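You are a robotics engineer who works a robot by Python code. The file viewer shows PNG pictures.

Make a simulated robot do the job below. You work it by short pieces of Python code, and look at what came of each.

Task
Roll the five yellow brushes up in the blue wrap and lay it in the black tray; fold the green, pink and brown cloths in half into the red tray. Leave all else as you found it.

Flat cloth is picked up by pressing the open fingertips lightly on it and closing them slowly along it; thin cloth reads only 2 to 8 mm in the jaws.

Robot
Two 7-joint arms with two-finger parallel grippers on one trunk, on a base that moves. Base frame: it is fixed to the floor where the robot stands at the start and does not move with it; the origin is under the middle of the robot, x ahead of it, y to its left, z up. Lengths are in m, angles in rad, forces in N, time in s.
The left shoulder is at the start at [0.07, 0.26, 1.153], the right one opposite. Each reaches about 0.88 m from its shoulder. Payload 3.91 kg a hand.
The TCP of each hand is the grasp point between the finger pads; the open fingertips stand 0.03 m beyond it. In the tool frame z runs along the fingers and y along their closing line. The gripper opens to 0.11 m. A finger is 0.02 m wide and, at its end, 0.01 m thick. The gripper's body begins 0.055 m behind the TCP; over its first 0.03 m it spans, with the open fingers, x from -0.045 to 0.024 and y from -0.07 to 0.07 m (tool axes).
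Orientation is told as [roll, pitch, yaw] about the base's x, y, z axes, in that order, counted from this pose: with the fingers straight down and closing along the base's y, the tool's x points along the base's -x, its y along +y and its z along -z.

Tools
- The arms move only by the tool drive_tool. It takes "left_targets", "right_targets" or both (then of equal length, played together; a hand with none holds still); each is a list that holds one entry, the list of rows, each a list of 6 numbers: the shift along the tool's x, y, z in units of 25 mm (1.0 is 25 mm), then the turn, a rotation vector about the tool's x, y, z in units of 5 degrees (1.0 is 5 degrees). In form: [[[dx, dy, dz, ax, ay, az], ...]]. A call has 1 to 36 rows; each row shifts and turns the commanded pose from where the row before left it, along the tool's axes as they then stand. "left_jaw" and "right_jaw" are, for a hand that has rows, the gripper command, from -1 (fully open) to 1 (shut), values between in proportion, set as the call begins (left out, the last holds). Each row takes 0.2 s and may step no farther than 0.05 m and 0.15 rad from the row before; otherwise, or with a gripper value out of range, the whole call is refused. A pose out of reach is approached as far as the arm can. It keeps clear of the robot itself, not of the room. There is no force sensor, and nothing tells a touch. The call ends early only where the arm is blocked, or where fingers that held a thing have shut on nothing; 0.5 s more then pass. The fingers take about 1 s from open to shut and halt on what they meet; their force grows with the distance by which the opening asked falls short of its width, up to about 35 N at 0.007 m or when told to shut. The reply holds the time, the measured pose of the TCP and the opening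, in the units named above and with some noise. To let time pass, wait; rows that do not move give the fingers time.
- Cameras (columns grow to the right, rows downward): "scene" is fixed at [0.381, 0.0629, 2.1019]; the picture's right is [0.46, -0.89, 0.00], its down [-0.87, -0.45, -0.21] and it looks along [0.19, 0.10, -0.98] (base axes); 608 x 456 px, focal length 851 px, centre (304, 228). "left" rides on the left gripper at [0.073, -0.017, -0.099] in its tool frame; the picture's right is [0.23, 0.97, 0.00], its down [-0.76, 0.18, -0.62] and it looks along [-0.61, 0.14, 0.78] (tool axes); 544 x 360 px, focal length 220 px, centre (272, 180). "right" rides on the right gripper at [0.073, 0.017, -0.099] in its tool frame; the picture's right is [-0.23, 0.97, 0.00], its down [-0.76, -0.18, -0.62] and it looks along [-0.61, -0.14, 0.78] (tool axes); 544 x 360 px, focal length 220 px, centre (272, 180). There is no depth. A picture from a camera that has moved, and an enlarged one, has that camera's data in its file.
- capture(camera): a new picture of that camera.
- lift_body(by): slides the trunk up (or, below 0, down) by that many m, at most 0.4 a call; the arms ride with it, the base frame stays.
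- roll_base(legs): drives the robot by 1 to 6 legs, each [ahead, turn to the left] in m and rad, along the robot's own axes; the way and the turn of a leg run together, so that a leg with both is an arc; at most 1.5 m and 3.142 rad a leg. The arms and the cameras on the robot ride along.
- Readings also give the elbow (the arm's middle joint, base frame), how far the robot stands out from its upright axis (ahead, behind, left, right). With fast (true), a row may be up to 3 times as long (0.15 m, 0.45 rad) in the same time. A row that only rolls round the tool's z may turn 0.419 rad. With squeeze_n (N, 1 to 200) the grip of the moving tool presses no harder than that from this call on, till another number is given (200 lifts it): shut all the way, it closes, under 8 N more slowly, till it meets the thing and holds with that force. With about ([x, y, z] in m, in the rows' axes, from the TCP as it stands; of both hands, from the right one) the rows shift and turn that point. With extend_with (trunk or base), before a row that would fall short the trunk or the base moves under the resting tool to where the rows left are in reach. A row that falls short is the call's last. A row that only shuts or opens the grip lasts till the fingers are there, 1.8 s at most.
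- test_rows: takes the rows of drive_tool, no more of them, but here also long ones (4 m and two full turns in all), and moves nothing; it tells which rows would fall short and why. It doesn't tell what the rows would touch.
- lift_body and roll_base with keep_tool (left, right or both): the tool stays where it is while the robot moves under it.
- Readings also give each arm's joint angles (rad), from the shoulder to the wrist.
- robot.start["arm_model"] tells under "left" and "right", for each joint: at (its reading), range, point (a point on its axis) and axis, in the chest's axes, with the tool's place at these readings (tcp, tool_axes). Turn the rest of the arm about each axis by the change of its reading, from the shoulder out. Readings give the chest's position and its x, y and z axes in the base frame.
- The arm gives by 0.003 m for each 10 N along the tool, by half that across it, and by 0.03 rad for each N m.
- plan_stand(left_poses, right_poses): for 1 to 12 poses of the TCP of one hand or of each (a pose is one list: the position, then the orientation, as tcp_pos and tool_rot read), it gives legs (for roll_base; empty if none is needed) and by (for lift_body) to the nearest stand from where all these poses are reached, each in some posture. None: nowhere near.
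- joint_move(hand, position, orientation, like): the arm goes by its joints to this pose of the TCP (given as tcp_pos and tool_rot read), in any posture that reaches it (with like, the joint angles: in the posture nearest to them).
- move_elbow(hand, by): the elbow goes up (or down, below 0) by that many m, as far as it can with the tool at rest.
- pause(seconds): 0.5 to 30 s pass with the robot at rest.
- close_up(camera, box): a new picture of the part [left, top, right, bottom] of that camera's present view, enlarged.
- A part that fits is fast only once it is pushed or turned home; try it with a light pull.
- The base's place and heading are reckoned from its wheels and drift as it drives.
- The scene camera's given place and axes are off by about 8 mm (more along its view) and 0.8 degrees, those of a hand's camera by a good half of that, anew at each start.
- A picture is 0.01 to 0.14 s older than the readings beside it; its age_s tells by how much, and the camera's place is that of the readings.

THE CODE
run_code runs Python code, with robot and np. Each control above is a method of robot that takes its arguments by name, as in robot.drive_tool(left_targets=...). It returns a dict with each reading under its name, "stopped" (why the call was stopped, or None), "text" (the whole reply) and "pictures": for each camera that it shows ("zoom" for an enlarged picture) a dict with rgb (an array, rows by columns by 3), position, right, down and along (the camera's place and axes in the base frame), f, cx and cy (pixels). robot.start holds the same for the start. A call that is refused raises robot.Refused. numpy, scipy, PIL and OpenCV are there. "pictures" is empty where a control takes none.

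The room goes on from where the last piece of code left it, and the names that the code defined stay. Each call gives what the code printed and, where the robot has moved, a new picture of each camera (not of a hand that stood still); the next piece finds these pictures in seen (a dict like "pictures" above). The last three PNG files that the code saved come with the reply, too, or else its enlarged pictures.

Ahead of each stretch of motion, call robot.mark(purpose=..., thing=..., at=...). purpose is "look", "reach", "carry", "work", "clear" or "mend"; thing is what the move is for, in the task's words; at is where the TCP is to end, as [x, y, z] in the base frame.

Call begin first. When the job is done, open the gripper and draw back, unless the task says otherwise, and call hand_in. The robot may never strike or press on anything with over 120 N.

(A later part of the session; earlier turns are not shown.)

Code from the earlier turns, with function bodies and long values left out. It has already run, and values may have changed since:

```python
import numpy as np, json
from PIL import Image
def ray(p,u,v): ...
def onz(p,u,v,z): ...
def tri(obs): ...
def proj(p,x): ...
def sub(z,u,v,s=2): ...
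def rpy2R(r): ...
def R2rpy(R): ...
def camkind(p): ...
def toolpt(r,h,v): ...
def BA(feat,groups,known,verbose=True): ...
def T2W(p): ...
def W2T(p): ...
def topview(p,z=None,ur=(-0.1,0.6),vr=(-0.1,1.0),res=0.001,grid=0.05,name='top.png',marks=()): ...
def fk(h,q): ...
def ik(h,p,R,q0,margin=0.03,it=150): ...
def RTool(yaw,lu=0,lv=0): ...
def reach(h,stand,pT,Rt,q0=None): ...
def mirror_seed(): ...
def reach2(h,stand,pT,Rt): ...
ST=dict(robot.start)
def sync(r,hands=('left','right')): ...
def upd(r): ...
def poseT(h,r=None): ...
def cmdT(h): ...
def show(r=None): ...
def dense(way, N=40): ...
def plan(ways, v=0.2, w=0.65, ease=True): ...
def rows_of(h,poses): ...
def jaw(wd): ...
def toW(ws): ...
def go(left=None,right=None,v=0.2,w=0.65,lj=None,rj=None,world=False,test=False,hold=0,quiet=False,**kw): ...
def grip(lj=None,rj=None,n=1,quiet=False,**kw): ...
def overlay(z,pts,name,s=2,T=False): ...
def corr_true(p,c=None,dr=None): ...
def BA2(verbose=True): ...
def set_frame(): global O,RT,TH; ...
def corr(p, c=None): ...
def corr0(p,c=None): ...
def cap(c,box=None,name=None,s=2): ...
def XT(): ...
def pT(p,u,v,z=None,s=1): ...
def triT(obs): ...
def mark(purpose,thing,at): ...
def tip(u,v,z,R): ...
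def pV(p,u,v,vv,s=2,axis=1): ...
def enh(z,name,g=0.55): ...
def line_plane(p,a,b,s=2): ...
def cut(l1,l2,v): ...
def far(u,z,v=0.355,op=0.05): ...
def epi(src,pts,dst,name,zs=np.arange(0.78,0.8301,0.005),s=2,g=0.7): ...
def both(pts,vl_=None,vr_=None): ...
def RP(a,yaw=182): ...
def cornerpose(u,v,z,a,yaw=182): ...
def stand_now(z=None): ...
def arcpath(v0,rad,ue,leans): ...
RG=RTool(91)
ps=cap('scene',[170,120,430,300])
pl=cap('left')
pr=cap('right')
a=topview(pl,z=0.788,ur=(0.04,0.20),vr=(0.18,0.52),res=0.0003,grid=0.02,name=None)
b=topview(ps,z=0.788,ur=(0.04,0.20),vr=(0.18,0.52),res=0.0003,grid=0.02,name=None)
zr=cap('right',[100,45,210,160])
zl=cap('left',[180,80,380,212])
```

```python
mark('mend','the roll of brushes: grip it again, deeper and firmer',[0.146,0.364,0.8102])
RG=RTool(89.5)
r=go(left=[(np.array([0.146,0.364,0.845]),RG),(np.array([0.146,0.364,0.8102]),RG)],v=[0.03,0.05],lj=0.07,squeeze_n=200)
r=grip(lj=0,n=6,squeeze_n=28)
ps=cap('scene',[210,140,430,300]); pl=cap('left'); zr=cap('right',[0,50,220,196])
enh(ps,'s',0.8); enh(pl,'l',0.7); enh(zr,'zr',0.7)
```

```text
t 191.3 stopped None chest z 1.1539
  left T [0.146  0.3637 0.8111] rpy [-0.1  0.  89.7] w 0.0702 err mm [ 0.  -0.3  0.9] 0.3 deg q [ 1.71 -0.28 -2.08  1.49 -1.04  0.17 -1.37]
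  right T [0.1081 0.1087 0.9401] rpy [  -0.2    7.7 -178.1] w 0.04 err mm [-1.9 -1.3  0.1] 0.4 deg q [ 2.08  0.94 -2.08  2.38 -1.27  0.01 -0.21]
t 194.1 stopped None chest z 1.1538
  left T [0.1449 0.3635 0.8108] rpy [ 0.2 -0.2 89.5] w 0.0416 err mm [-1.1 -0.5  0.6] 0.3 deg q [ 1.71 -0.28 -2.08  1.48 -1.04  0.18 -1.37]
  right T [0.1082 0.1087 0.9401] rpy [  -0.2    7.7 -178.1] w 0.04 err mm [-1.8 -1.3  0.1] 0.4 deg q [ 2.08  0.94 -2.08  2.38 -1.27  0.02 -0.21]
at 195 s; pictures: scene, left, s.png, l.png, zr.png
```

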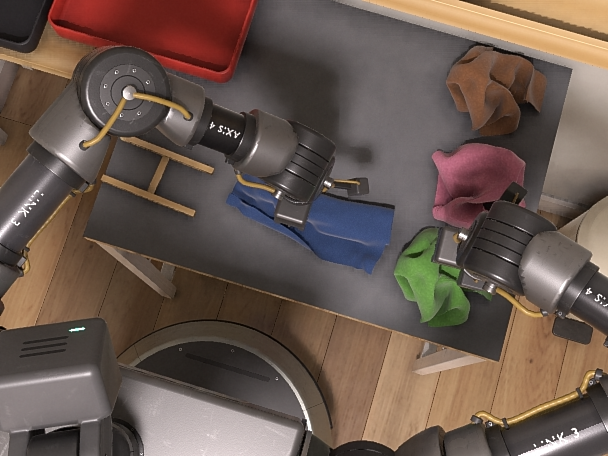

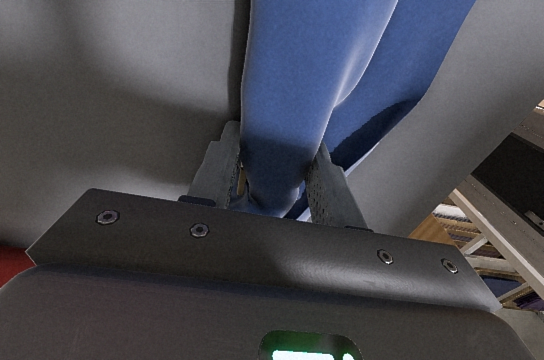

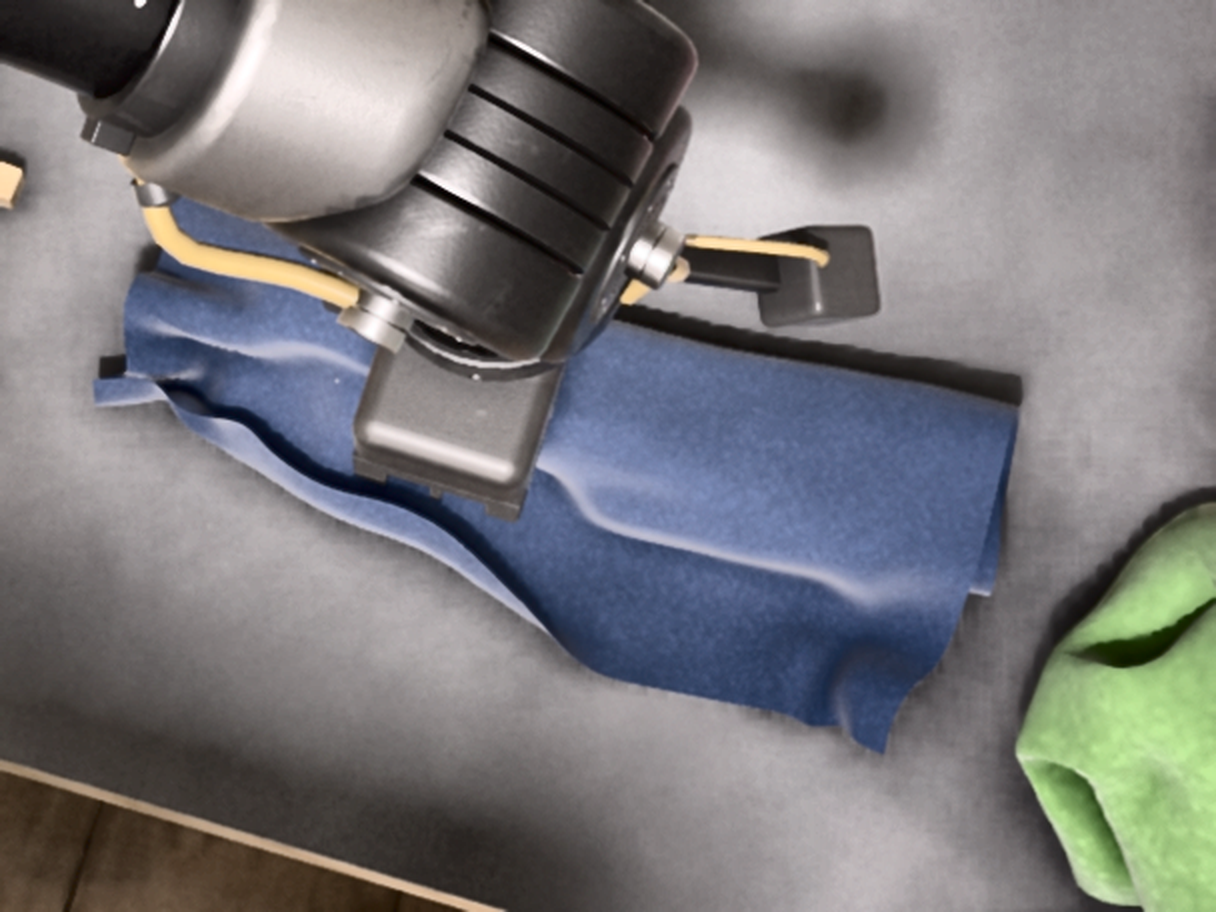

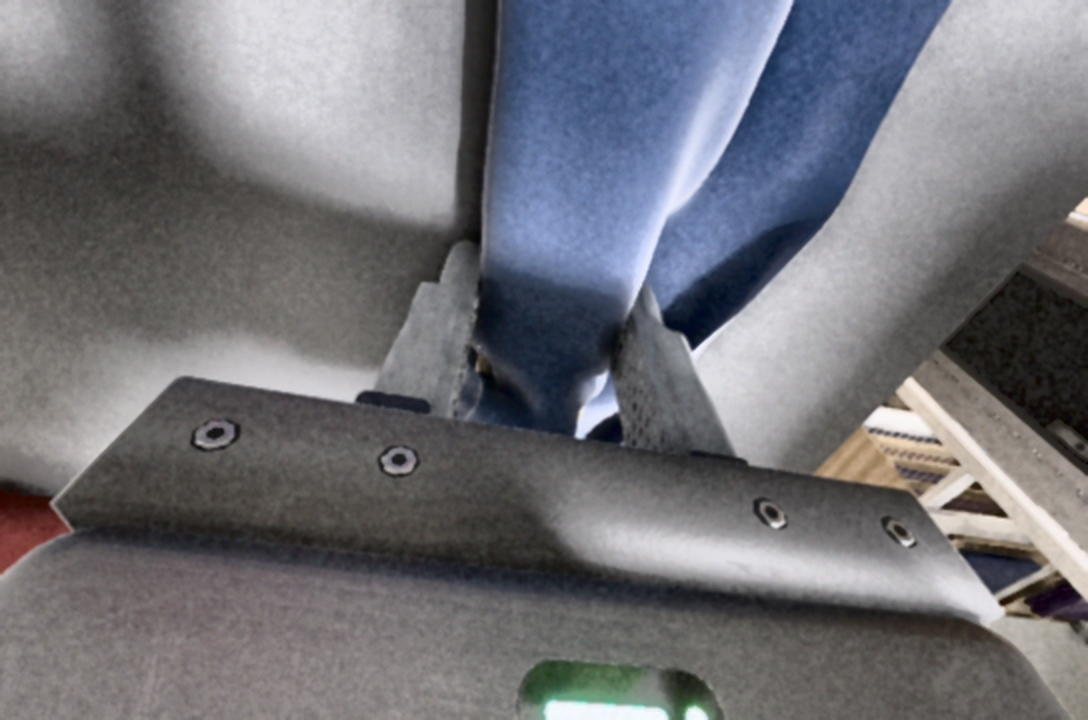

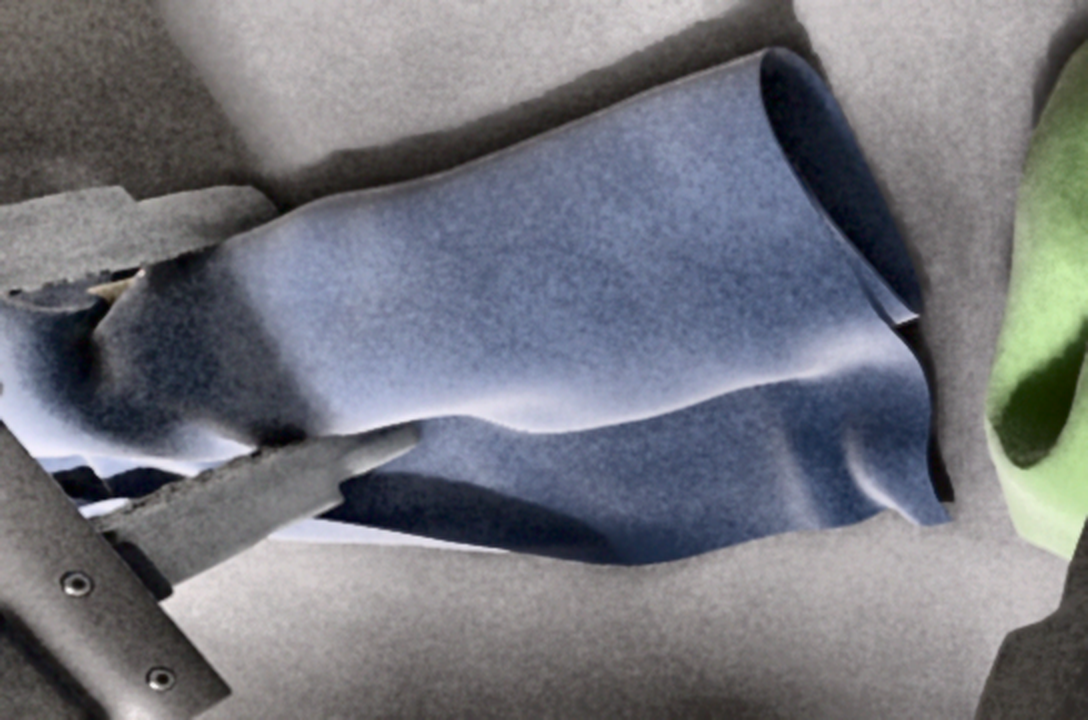

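```python
zl=cap('left',[215,150,315,216]); enh(zl,'zl',0.5)
zr2=cap('right',[0,85,70,150]); enh(zr2,'zr2',0.5)
zs=cap('scene',[215,160,315,235]); enh(zs,'zs',0.7)
r=robot.pause(seconds=0.5) if False else None
```

```text
at 199 s; pictures: zl.png, zr2.png, zs.png
```

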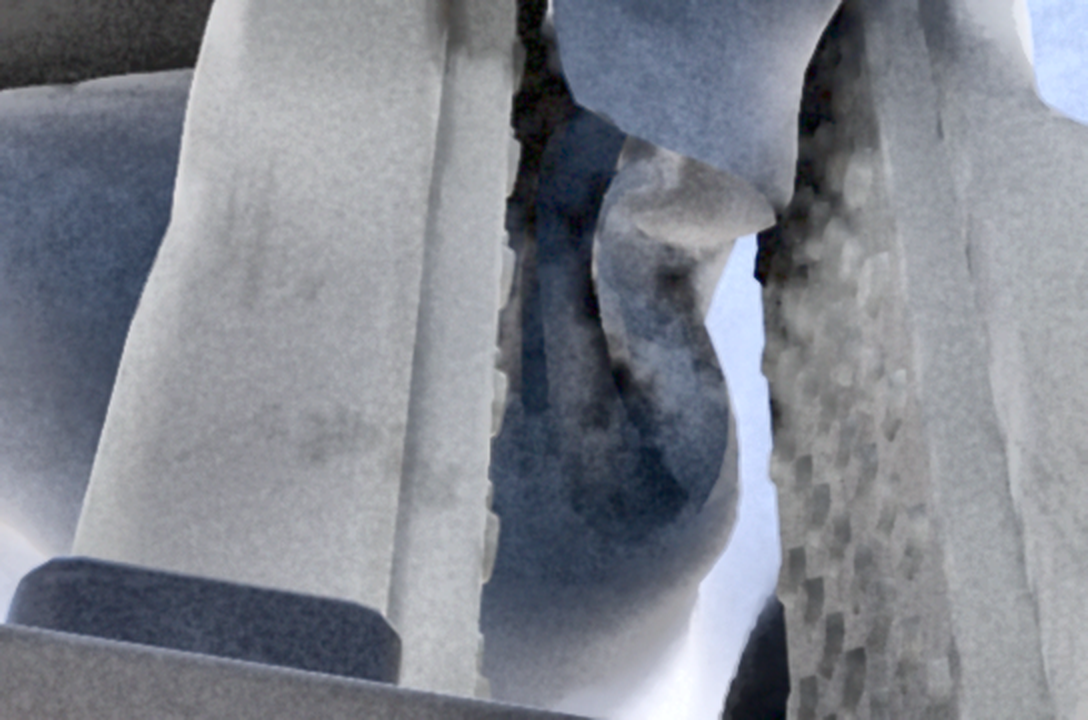

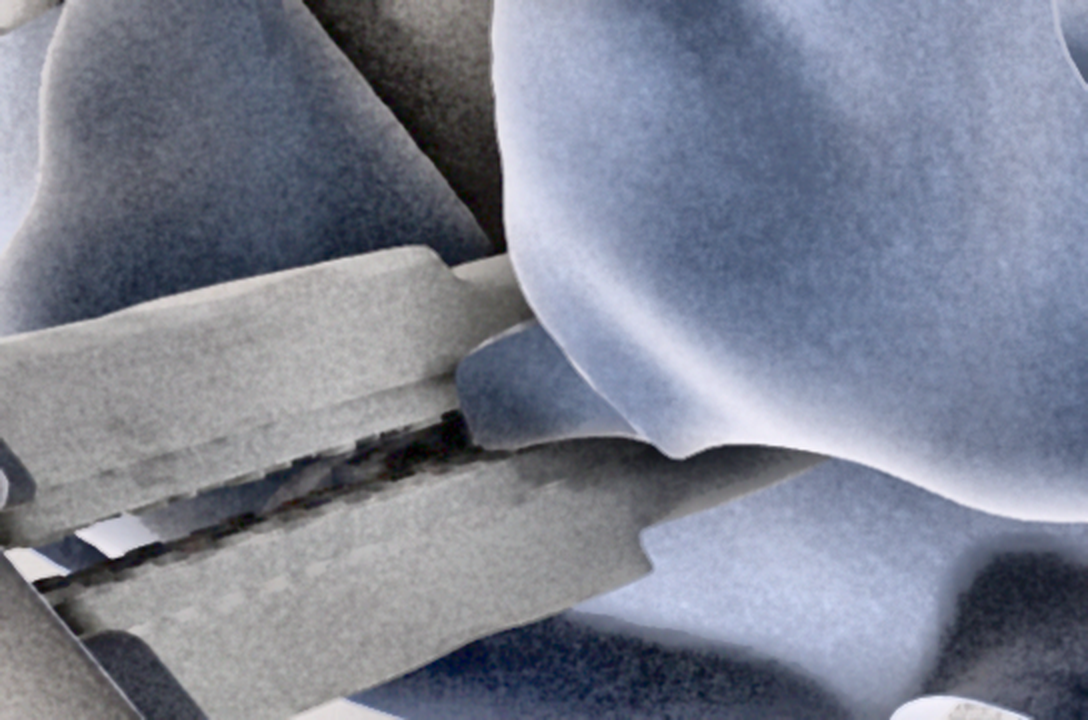

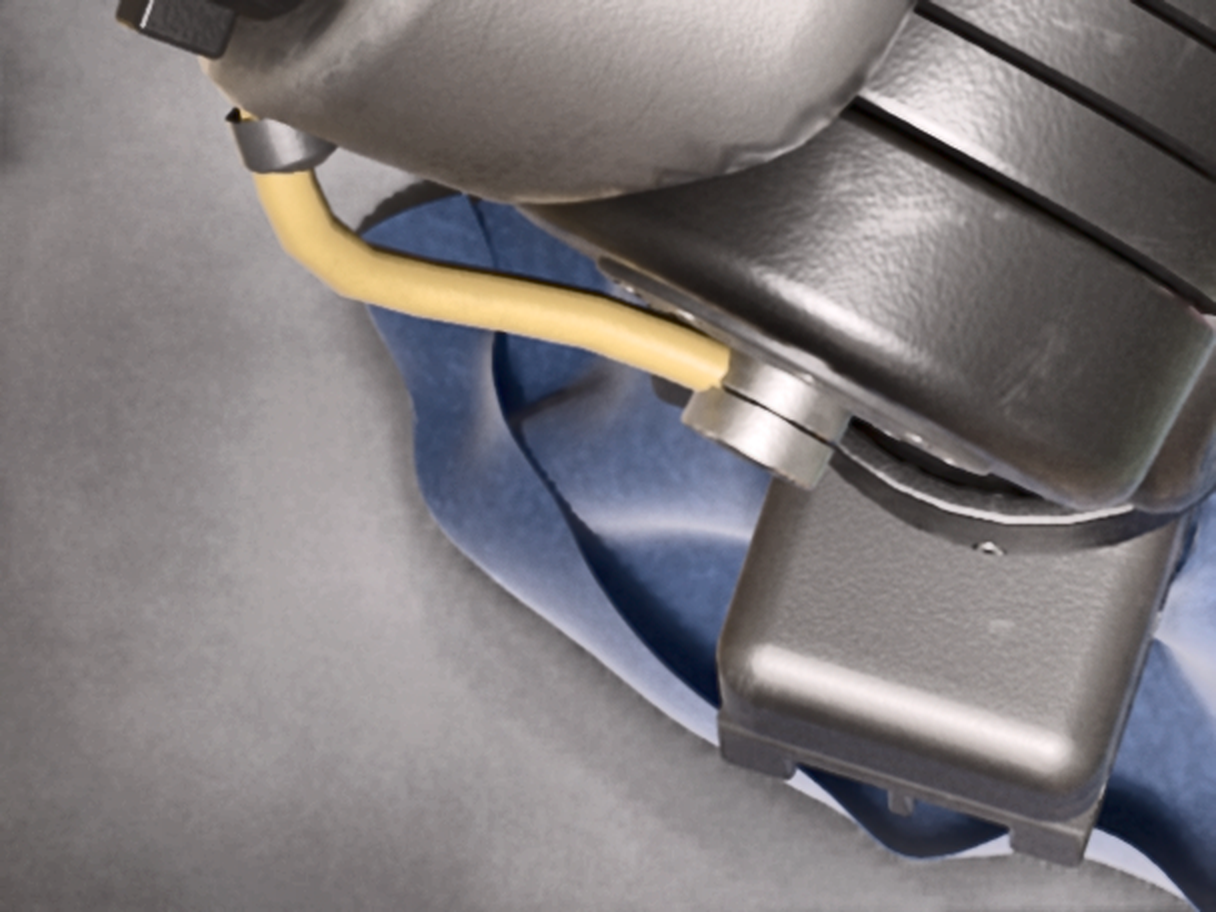

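```python
pS=cap('scene'); pl=cap('left'); pr=cap('right')
enh(pS,'s',0.8); enh(pl,'l',0.7); enh(pr,'r',0.7)
print({k:v for k,v in pl.items() if k!='rgb'})
```

```text
{'position': array([0.6872, 0.1324, 0.9101]), 'right': array([-0.9165, -0.4001,  0.0057]), 'down': array([-0.3093,  0.7172,  0.6245]), 'along': array([-0.2539,  0.5706, -0.781 ]), 'f': 220.0, 'cx': 272.0, 'cy': 180.0, 'age_s': 0.042, 'kind': 'left', 'stand': 2}
at 199 s; pictures: s.png, l.png, r.png
```

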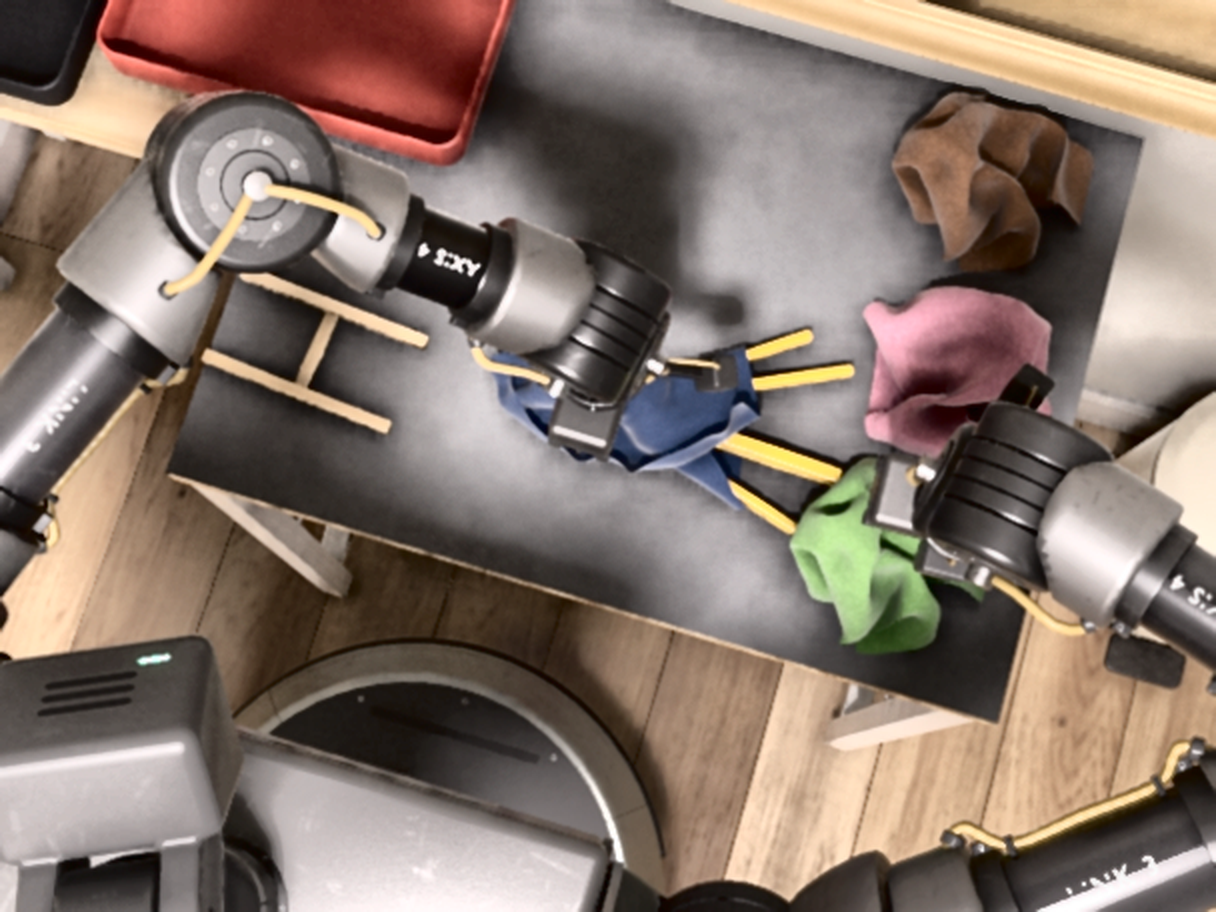

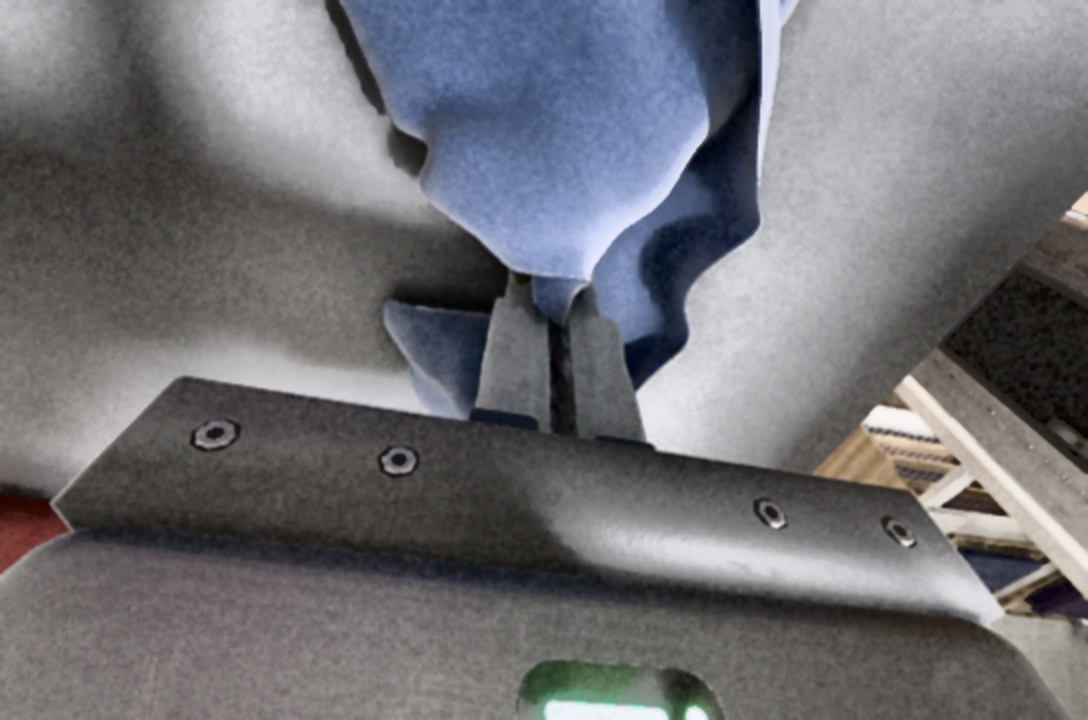

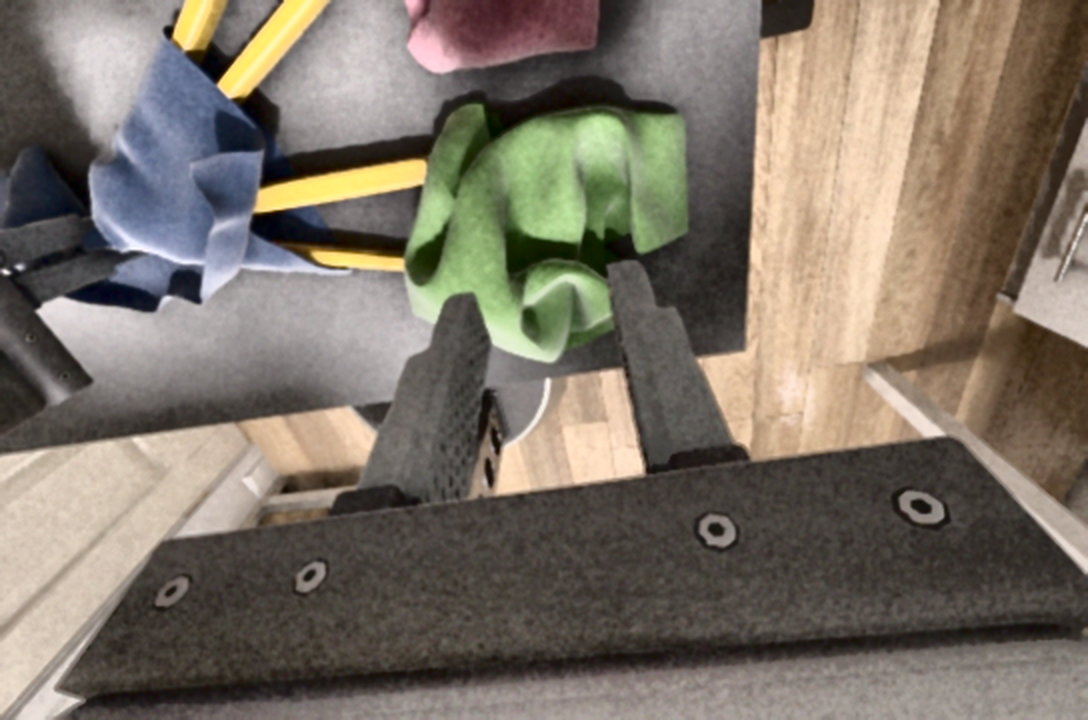

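```python
zs=cap('scene',[300,140,450,290]); 
topview(zs,z=0.787,ur=(0.04,0.30),vr=(0.14,0.42),res=0.0003,grid=0.02,name='top.png')
zl=cap('left',[230,110,320,170]); enh(zl,'zl',0.5)
zr=cap('right',[30,0,250,170]); enh(zr,'zr',0.6)
print(robot.test_rows(left_targets=[[[0.]*6]])['text'])
```

```text
every row is in reach
at 199 s; pictures: scene, left, top.png, zl.png, zr.png
```

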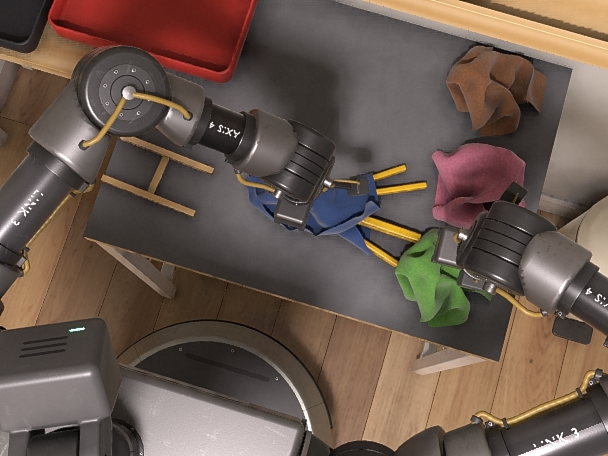

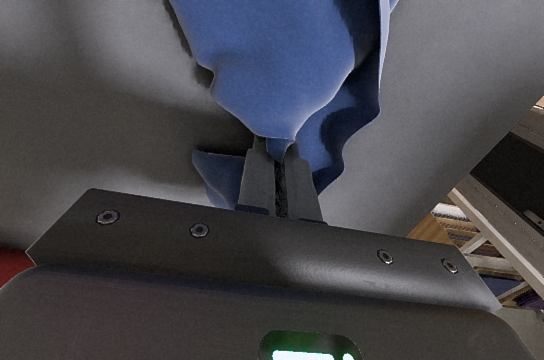

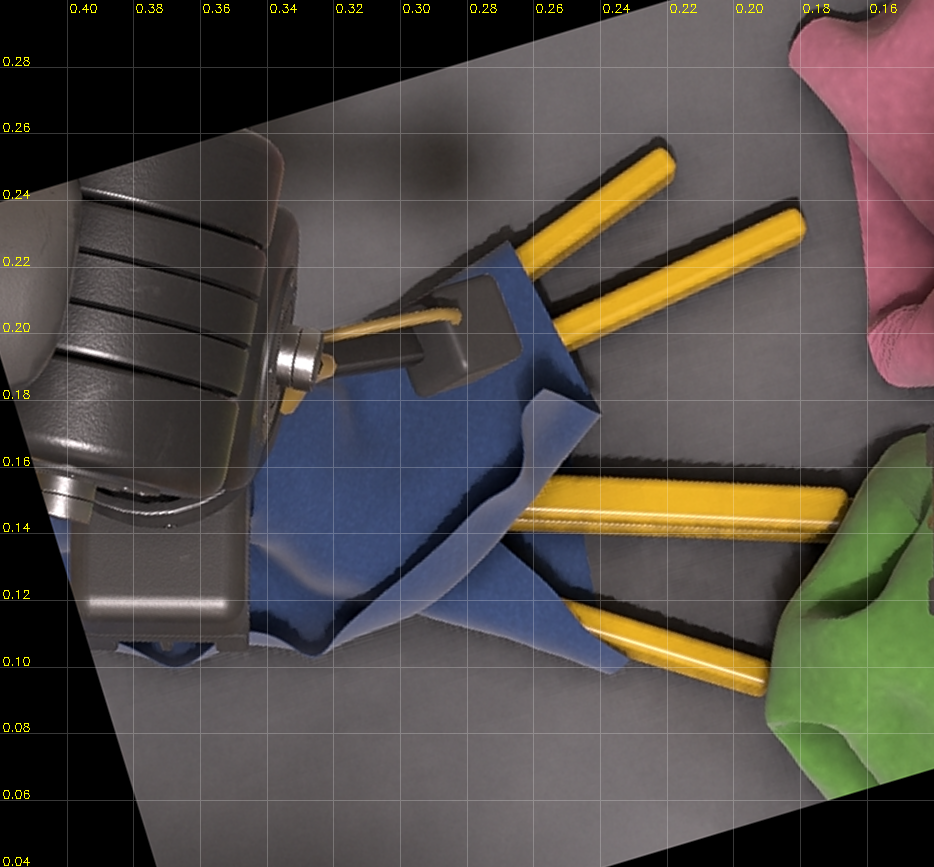

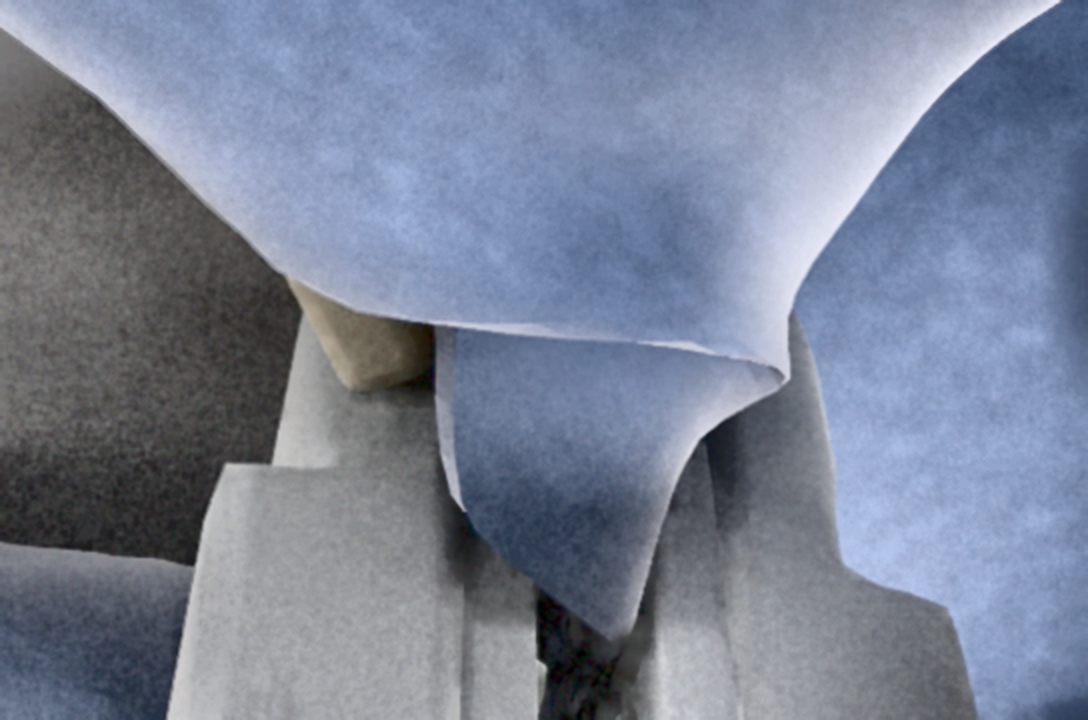

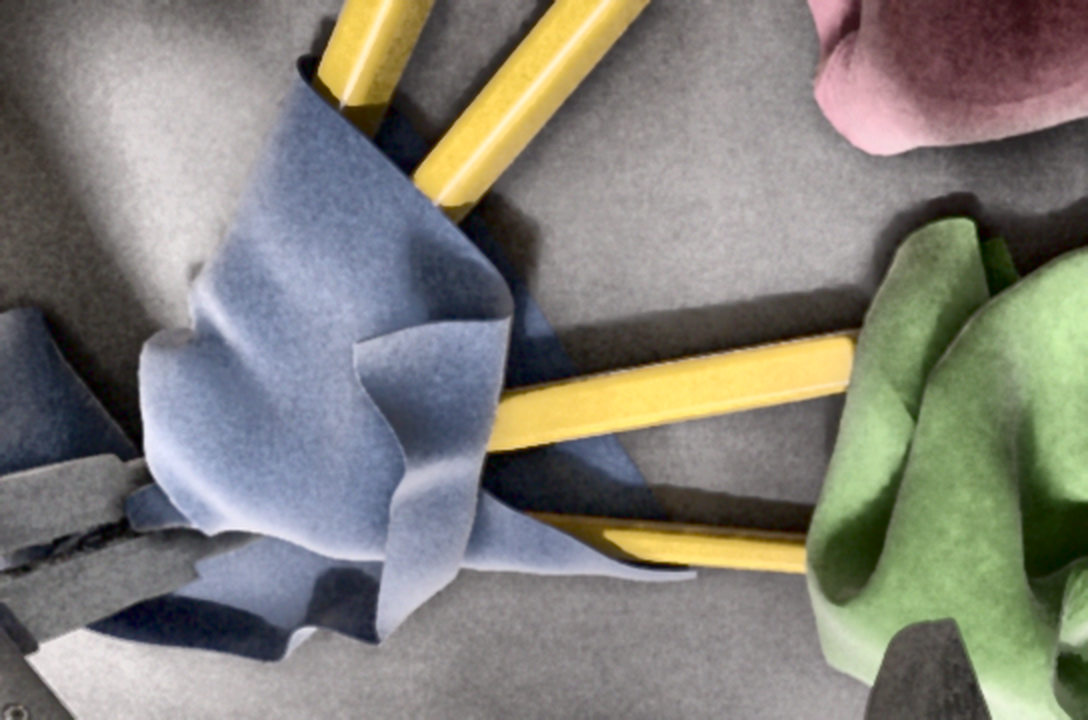

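```python
mark('mend','blue wrap: draw it off the brushes',[0.145,0.42,0.86])
r=go(left=[(np.array([0.143,0.385,0.82]),RG),(np.array([0.143,0.42,0.855]),RG)],v=0.04,lj=0,squeeze_n=15)
zs=cap('scene',[230,120,450,290]); pl=cap('left'); zr=cap('right',[0,0,250,170])
enh(zs,'zs',0.8); enh(pl,'l',0.7); enh(zr,'zr',0.6)
```

```text
t 201.8 stopped None chest z 1.1538
  left T [0.1432 0.4203 0.8559] rpy [ 0.3 -0.1 89.5] w 0.0036 err mm [0.2 0.3 0.9] 0.3 deg q [ 1.8  -0.11 -2.02  1.72 -1.07  0.17 -1.33]
  right T [0.1084 0.1086 0.9399] rpy [  -0.2    7.7 -178.1] w 0.04 err mm [-1.6 -1.4 -0.1] 0.4 deg q [ 2.08  0.94 -2.08  2.38 -1.27  0.02 -0.21]
at 202 s; pictures: scene, left, zs.png, l.png, zr.png
```

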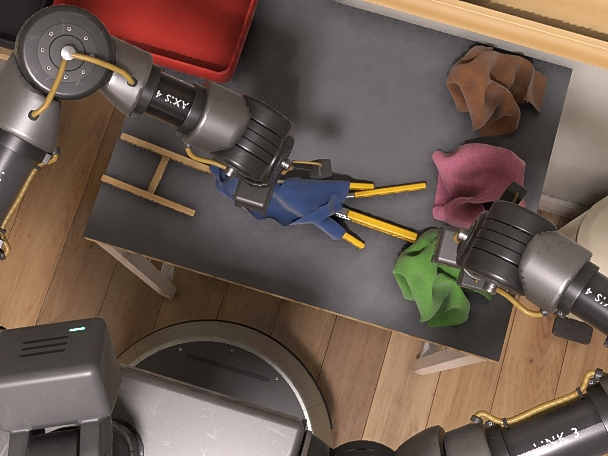

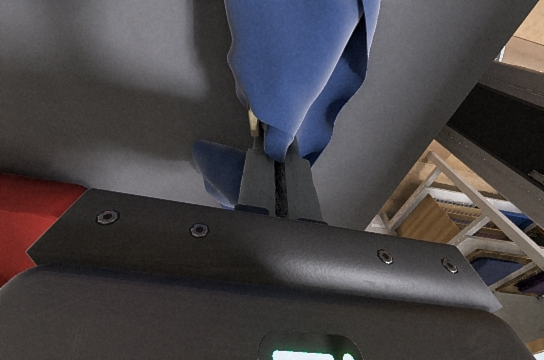

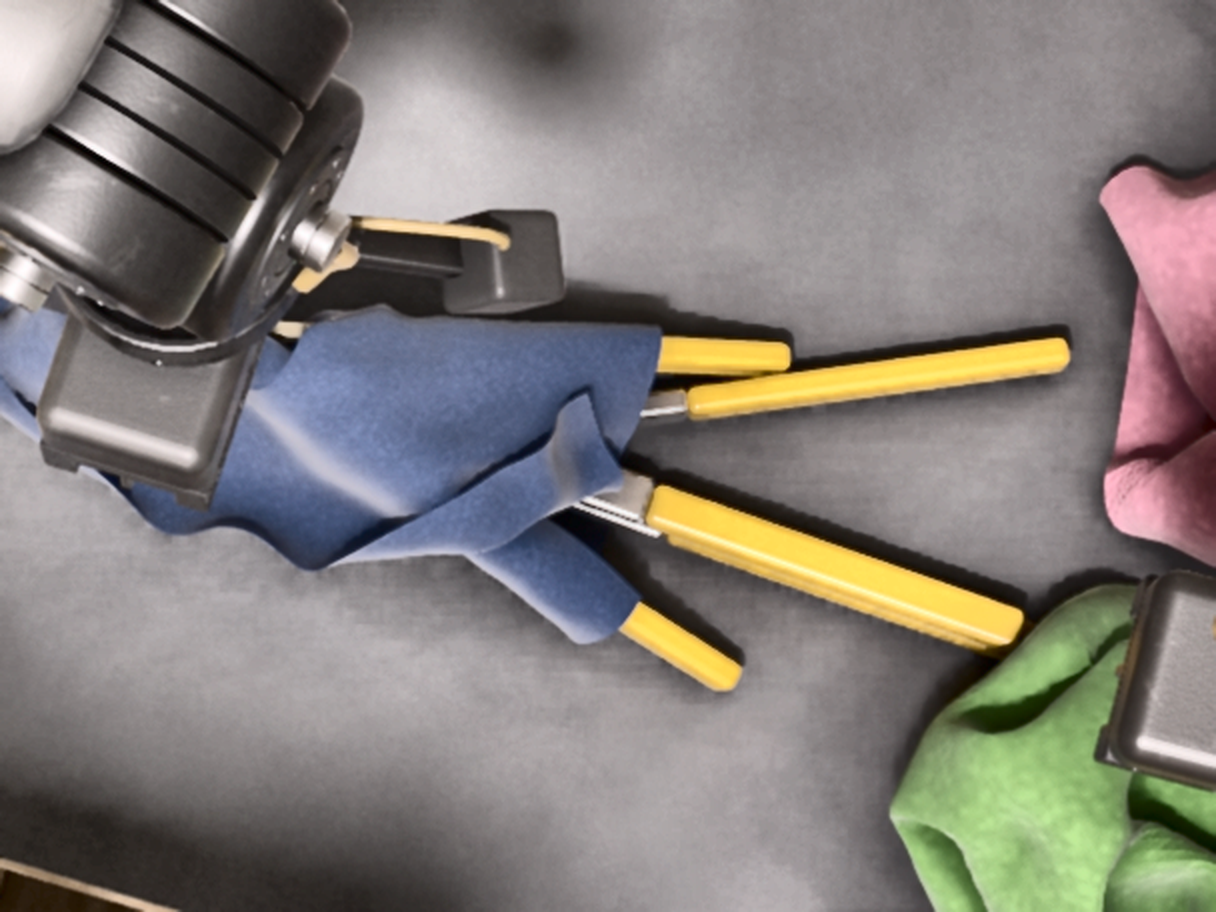

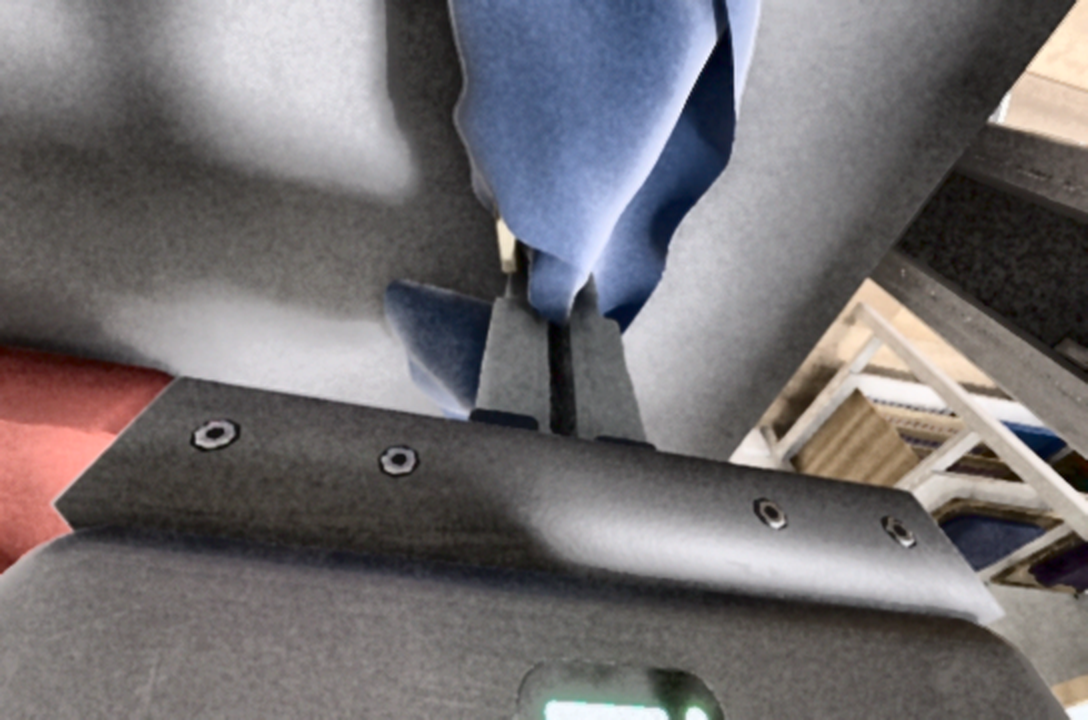

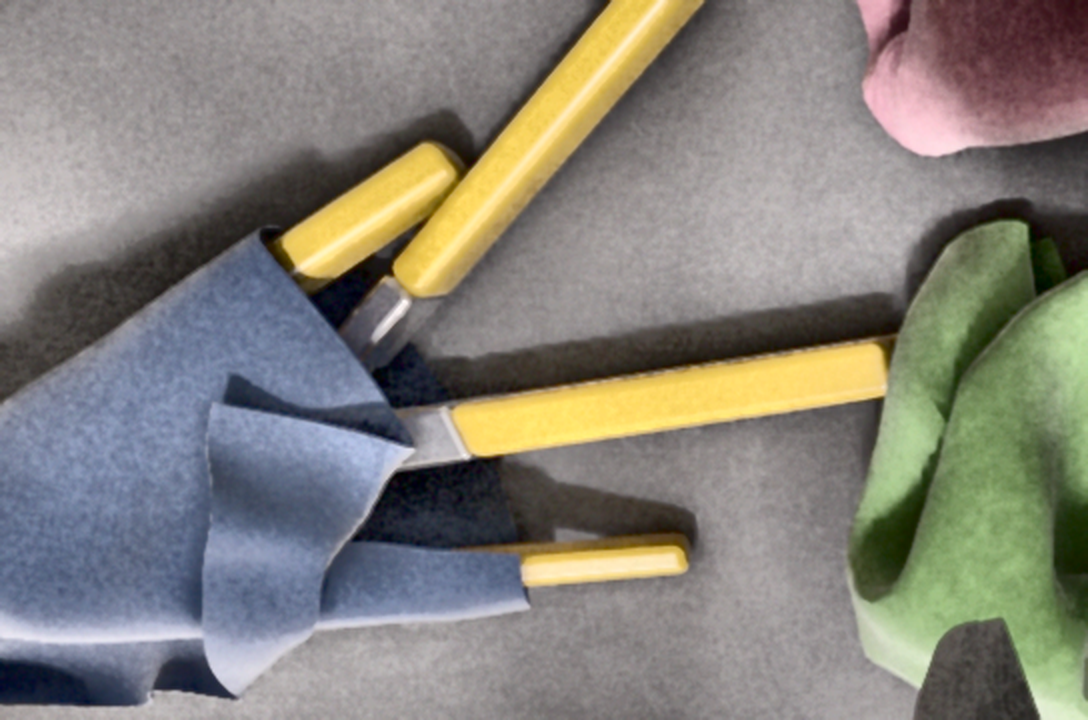

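```python
r=go(left=[(np.array([0.15,0.465,0.875]),RG),(np.array([0.16,0.475,0.925]),RG)],v=0.04)
zs=cap('scene',[200,110,450,290]); pl=cap('left'); zr=cap('right',[0,0,250,170])
enh(zs,'zs',0.8); enh(pl,'l',0.7); enh(zr,'zr',0.6)
```

```text
t 205.6 stopped None chest z 1.1529
  left T [0.1605 0.4745 0.9254] rpy [ 0.2 -0.1 89.5] w 0.0036 err mm [ 0.5 -0.5  0.4] 0.2 deg q [ 1.96  0.05 -1.98  1.84 -1.09  0.28 -1.38]
  right T [0.1084 0.1087 0.9399] rpy [  -0.2    7.7 -178.1] w 0.04 err mm [-1.6 -1.3 -0.1] 0.4 deg q [ 2.09  0.94 -2.08  2.38 -1.27  0.02 -0.21]
at 206 s; pictures: scene, left, zs.png, l.png, zr.png
```

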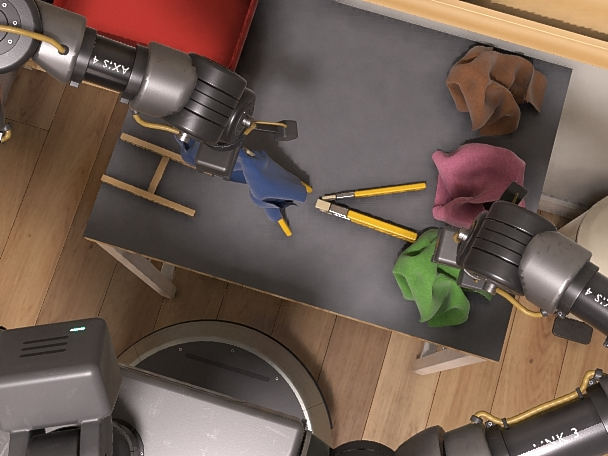

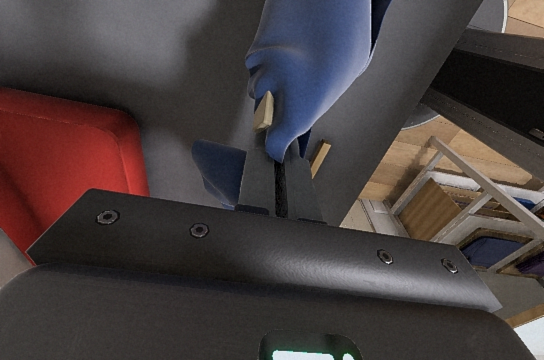

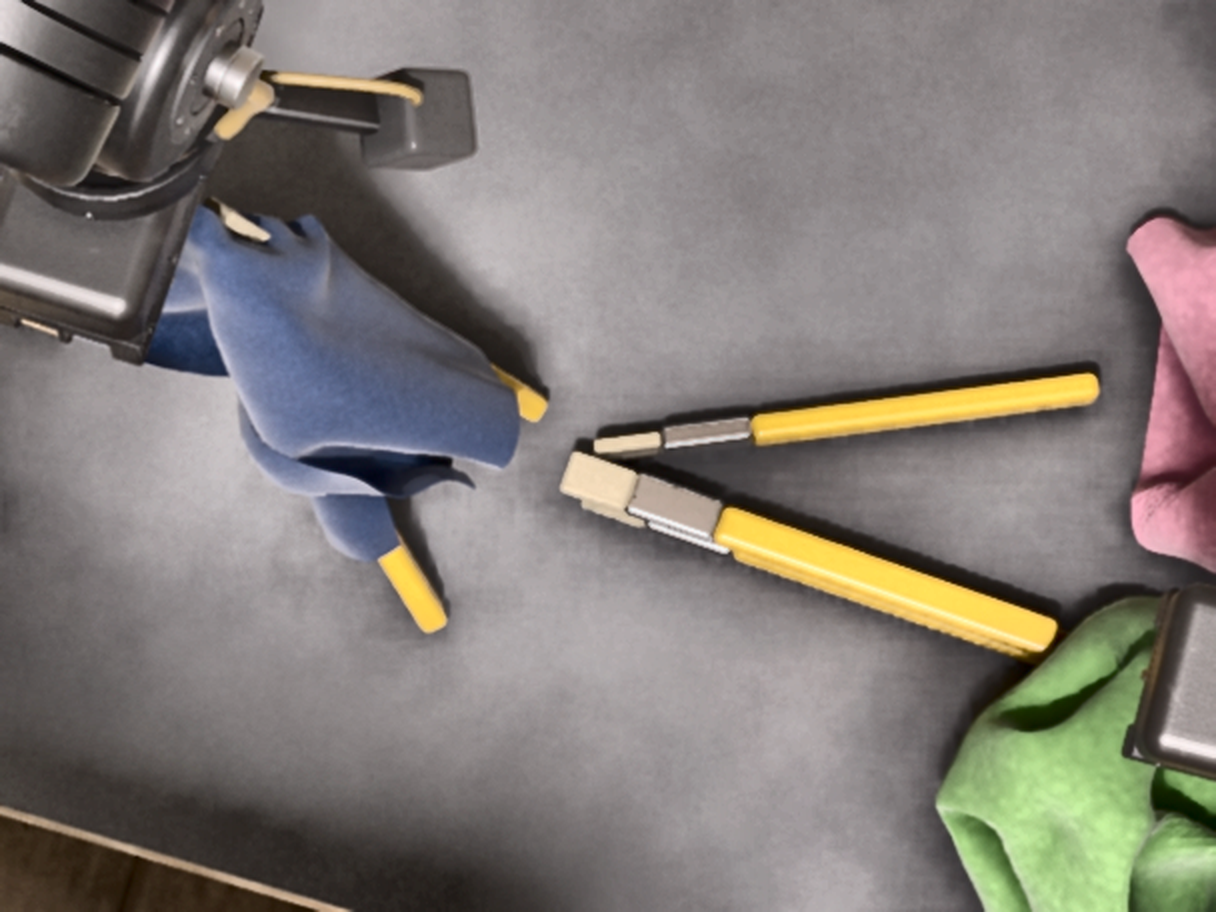

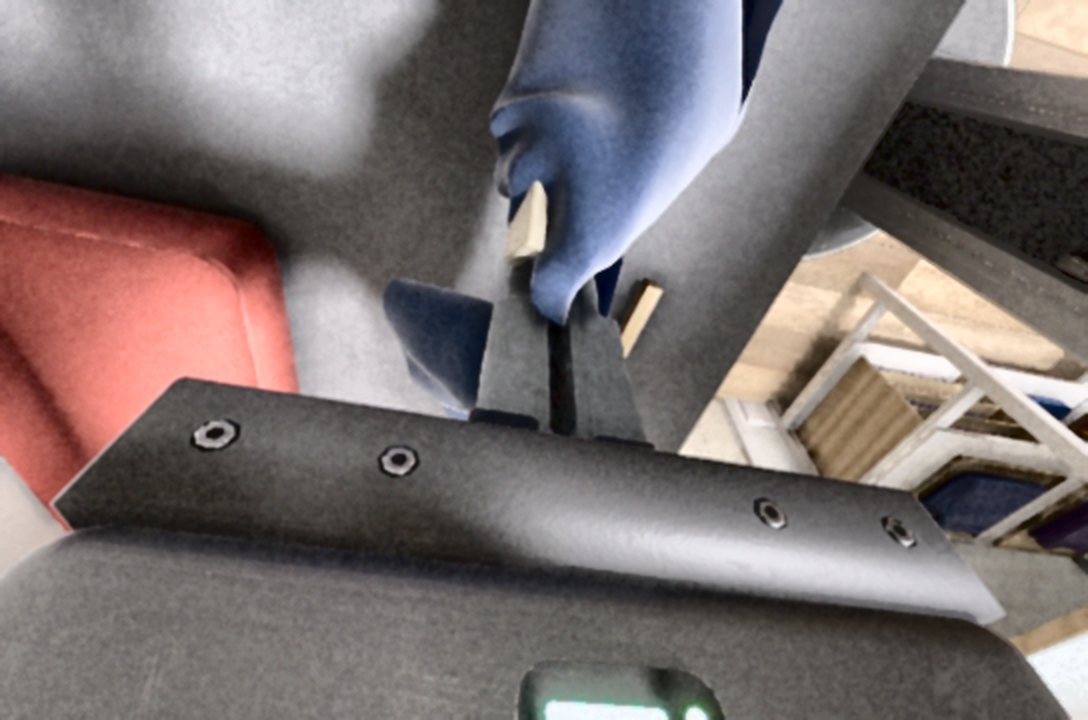

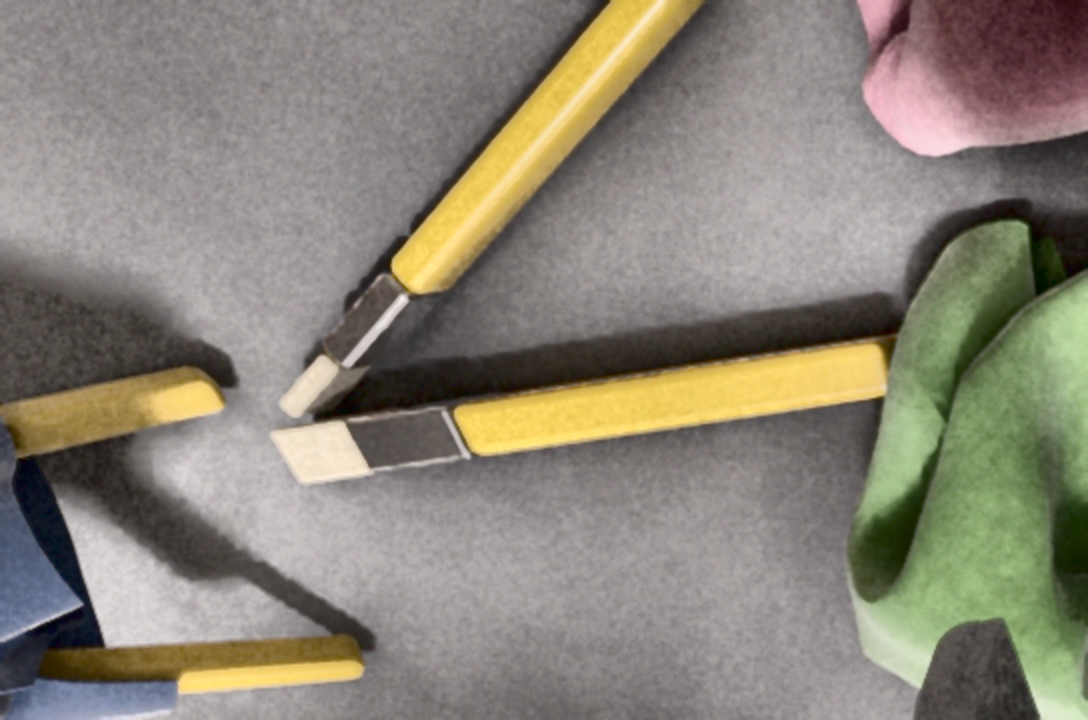

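```python
fe,e1=triT([(zs,535/2,408/2),(zr,210/2,388/2)]); ne,e2=triT([(zs,433/2,622/2),(zr,358/2,657/2)])
fh,e3=triT([(zs,225/2,210/2),(pl,522/2,255/2)])
nm,e4=triT([(zs,382/2,558/2),(zr,178/2,692/2)])
print('far end',fe.round(4),e1,'far head',fh.round(4),e3,np.linalg.norm(fe-fh))
print('near end',ne.round(4),e2,'near at cloth',nm.round(4),e4,np.linalg.norm(ne-nm),(nm-ne)/np.linalg.norm(ne-nm))
print('far dir',(fh-fe)/np.linalg.norm(fe-fh))
for nm_,a,b,z in (('single',(597,445),(1097,387),0.790),('stack',(565,472),(1052,637),0.796)):
    print(nm_,pT(zs,*a,z,2).round(4),pT(zs,*b,z,2).round(4))
print('wrap tip',triT([(zs,472/2,486/2),(zr,78/2,605/2)]))
```

```text
far end [0.1739 0.3557 0.7877] [0.002 0.002] far head [0.1718 0.4539 0.9202] [0.0009 0.0009] 0.16496113364026943
near end [0.0962 0.3675 0.7859] [0.0021 0.0021] near at cloth [0.1051 0.3867 0.8212] [0.0024 0.0024] 0.04114032171545931 [0.2178 0.4653 0.8579]
far dir [-0.0131  0.5954  0.8033]
single [0.1653 0.3322 0.79  ] [0.2312 0.1807 0.79  ]
stack [0.1522 0.3393 0.796 ] [0.1451 0.1736 0.796 ]
wrap tip (array([0.1335, 0.3652, 0.8415]), array([0.0046, 0.0046]))
at 206 s; pictures: none, as the robot has not moved
```

```python
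RB=RTool(-90,0,45)
G=np.array([0.137,0.371,0.803]); Pg=G-0.02*RB[:,2]; Pa=Pg-0.05*RB[:,2]
print(reach2('right',stand_now(),Pg,RB),reach2('right',stand_now(),Pa,RB))
way=[(np.array([0.13,0.24,0.91]),RTool(-120,2,30)),(Pa,RB)]
t=go(right=way+[(Pg,RB)],v=0.2,test=True)
if 'every row' in t['text']:
    mark('mend','the two brushes caught in the wrap: take their handles',Pg)
    r=go(right=way,v=0.2,rj=0.11,squeeze_n=200)
    pr=cap('right'); enh(pr,'r',0.7); zs=cap('scene',[200,110,450,290]); enh(zs,'zs',0.8)
    print(W2T(ST['right_elbow']))
```

```text
(array([ 1.4041,  0.6993, -1.9077,  2.0173, -0.4719, -0.0214, -1.9835]), np.float64(0.0), array([ 0.0719, -0.0401,  1.0916])) (array([ 1.4724,  0.8095, -1.8732,  2.0824, -0.5379,  0.0504, -1.9676]), np.float64(0.0), array([ 0.0496, -0.0725,  1.116 ]))
16 rows: every row is in reach
t 208.9 stopped None chest z 1.1527
  left T [0.1604 0.4744 0.9253] rpy [ 0.2 -0.1 89.5] w 0.0036 err mm [ 0.4 -0.6  0.3] 0.2 deg q [ 1.96  0.05 -1.98  1.84 -1.09  0.28 -1.38]
  right T [0.1351 0.3205 0.8525] rpy [ -0.5  45.3 -90.3] w 0.11 err mm [-1.9 -1.   0. ] 0.5 deg q [ 1.51  0.81 -1.94  2.09 -0.49  0.06 -1.96]
[ 0.0512 -0.0713  1.125 ]
at 209 s; pictures: scene, right, r.png, zs.png
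```

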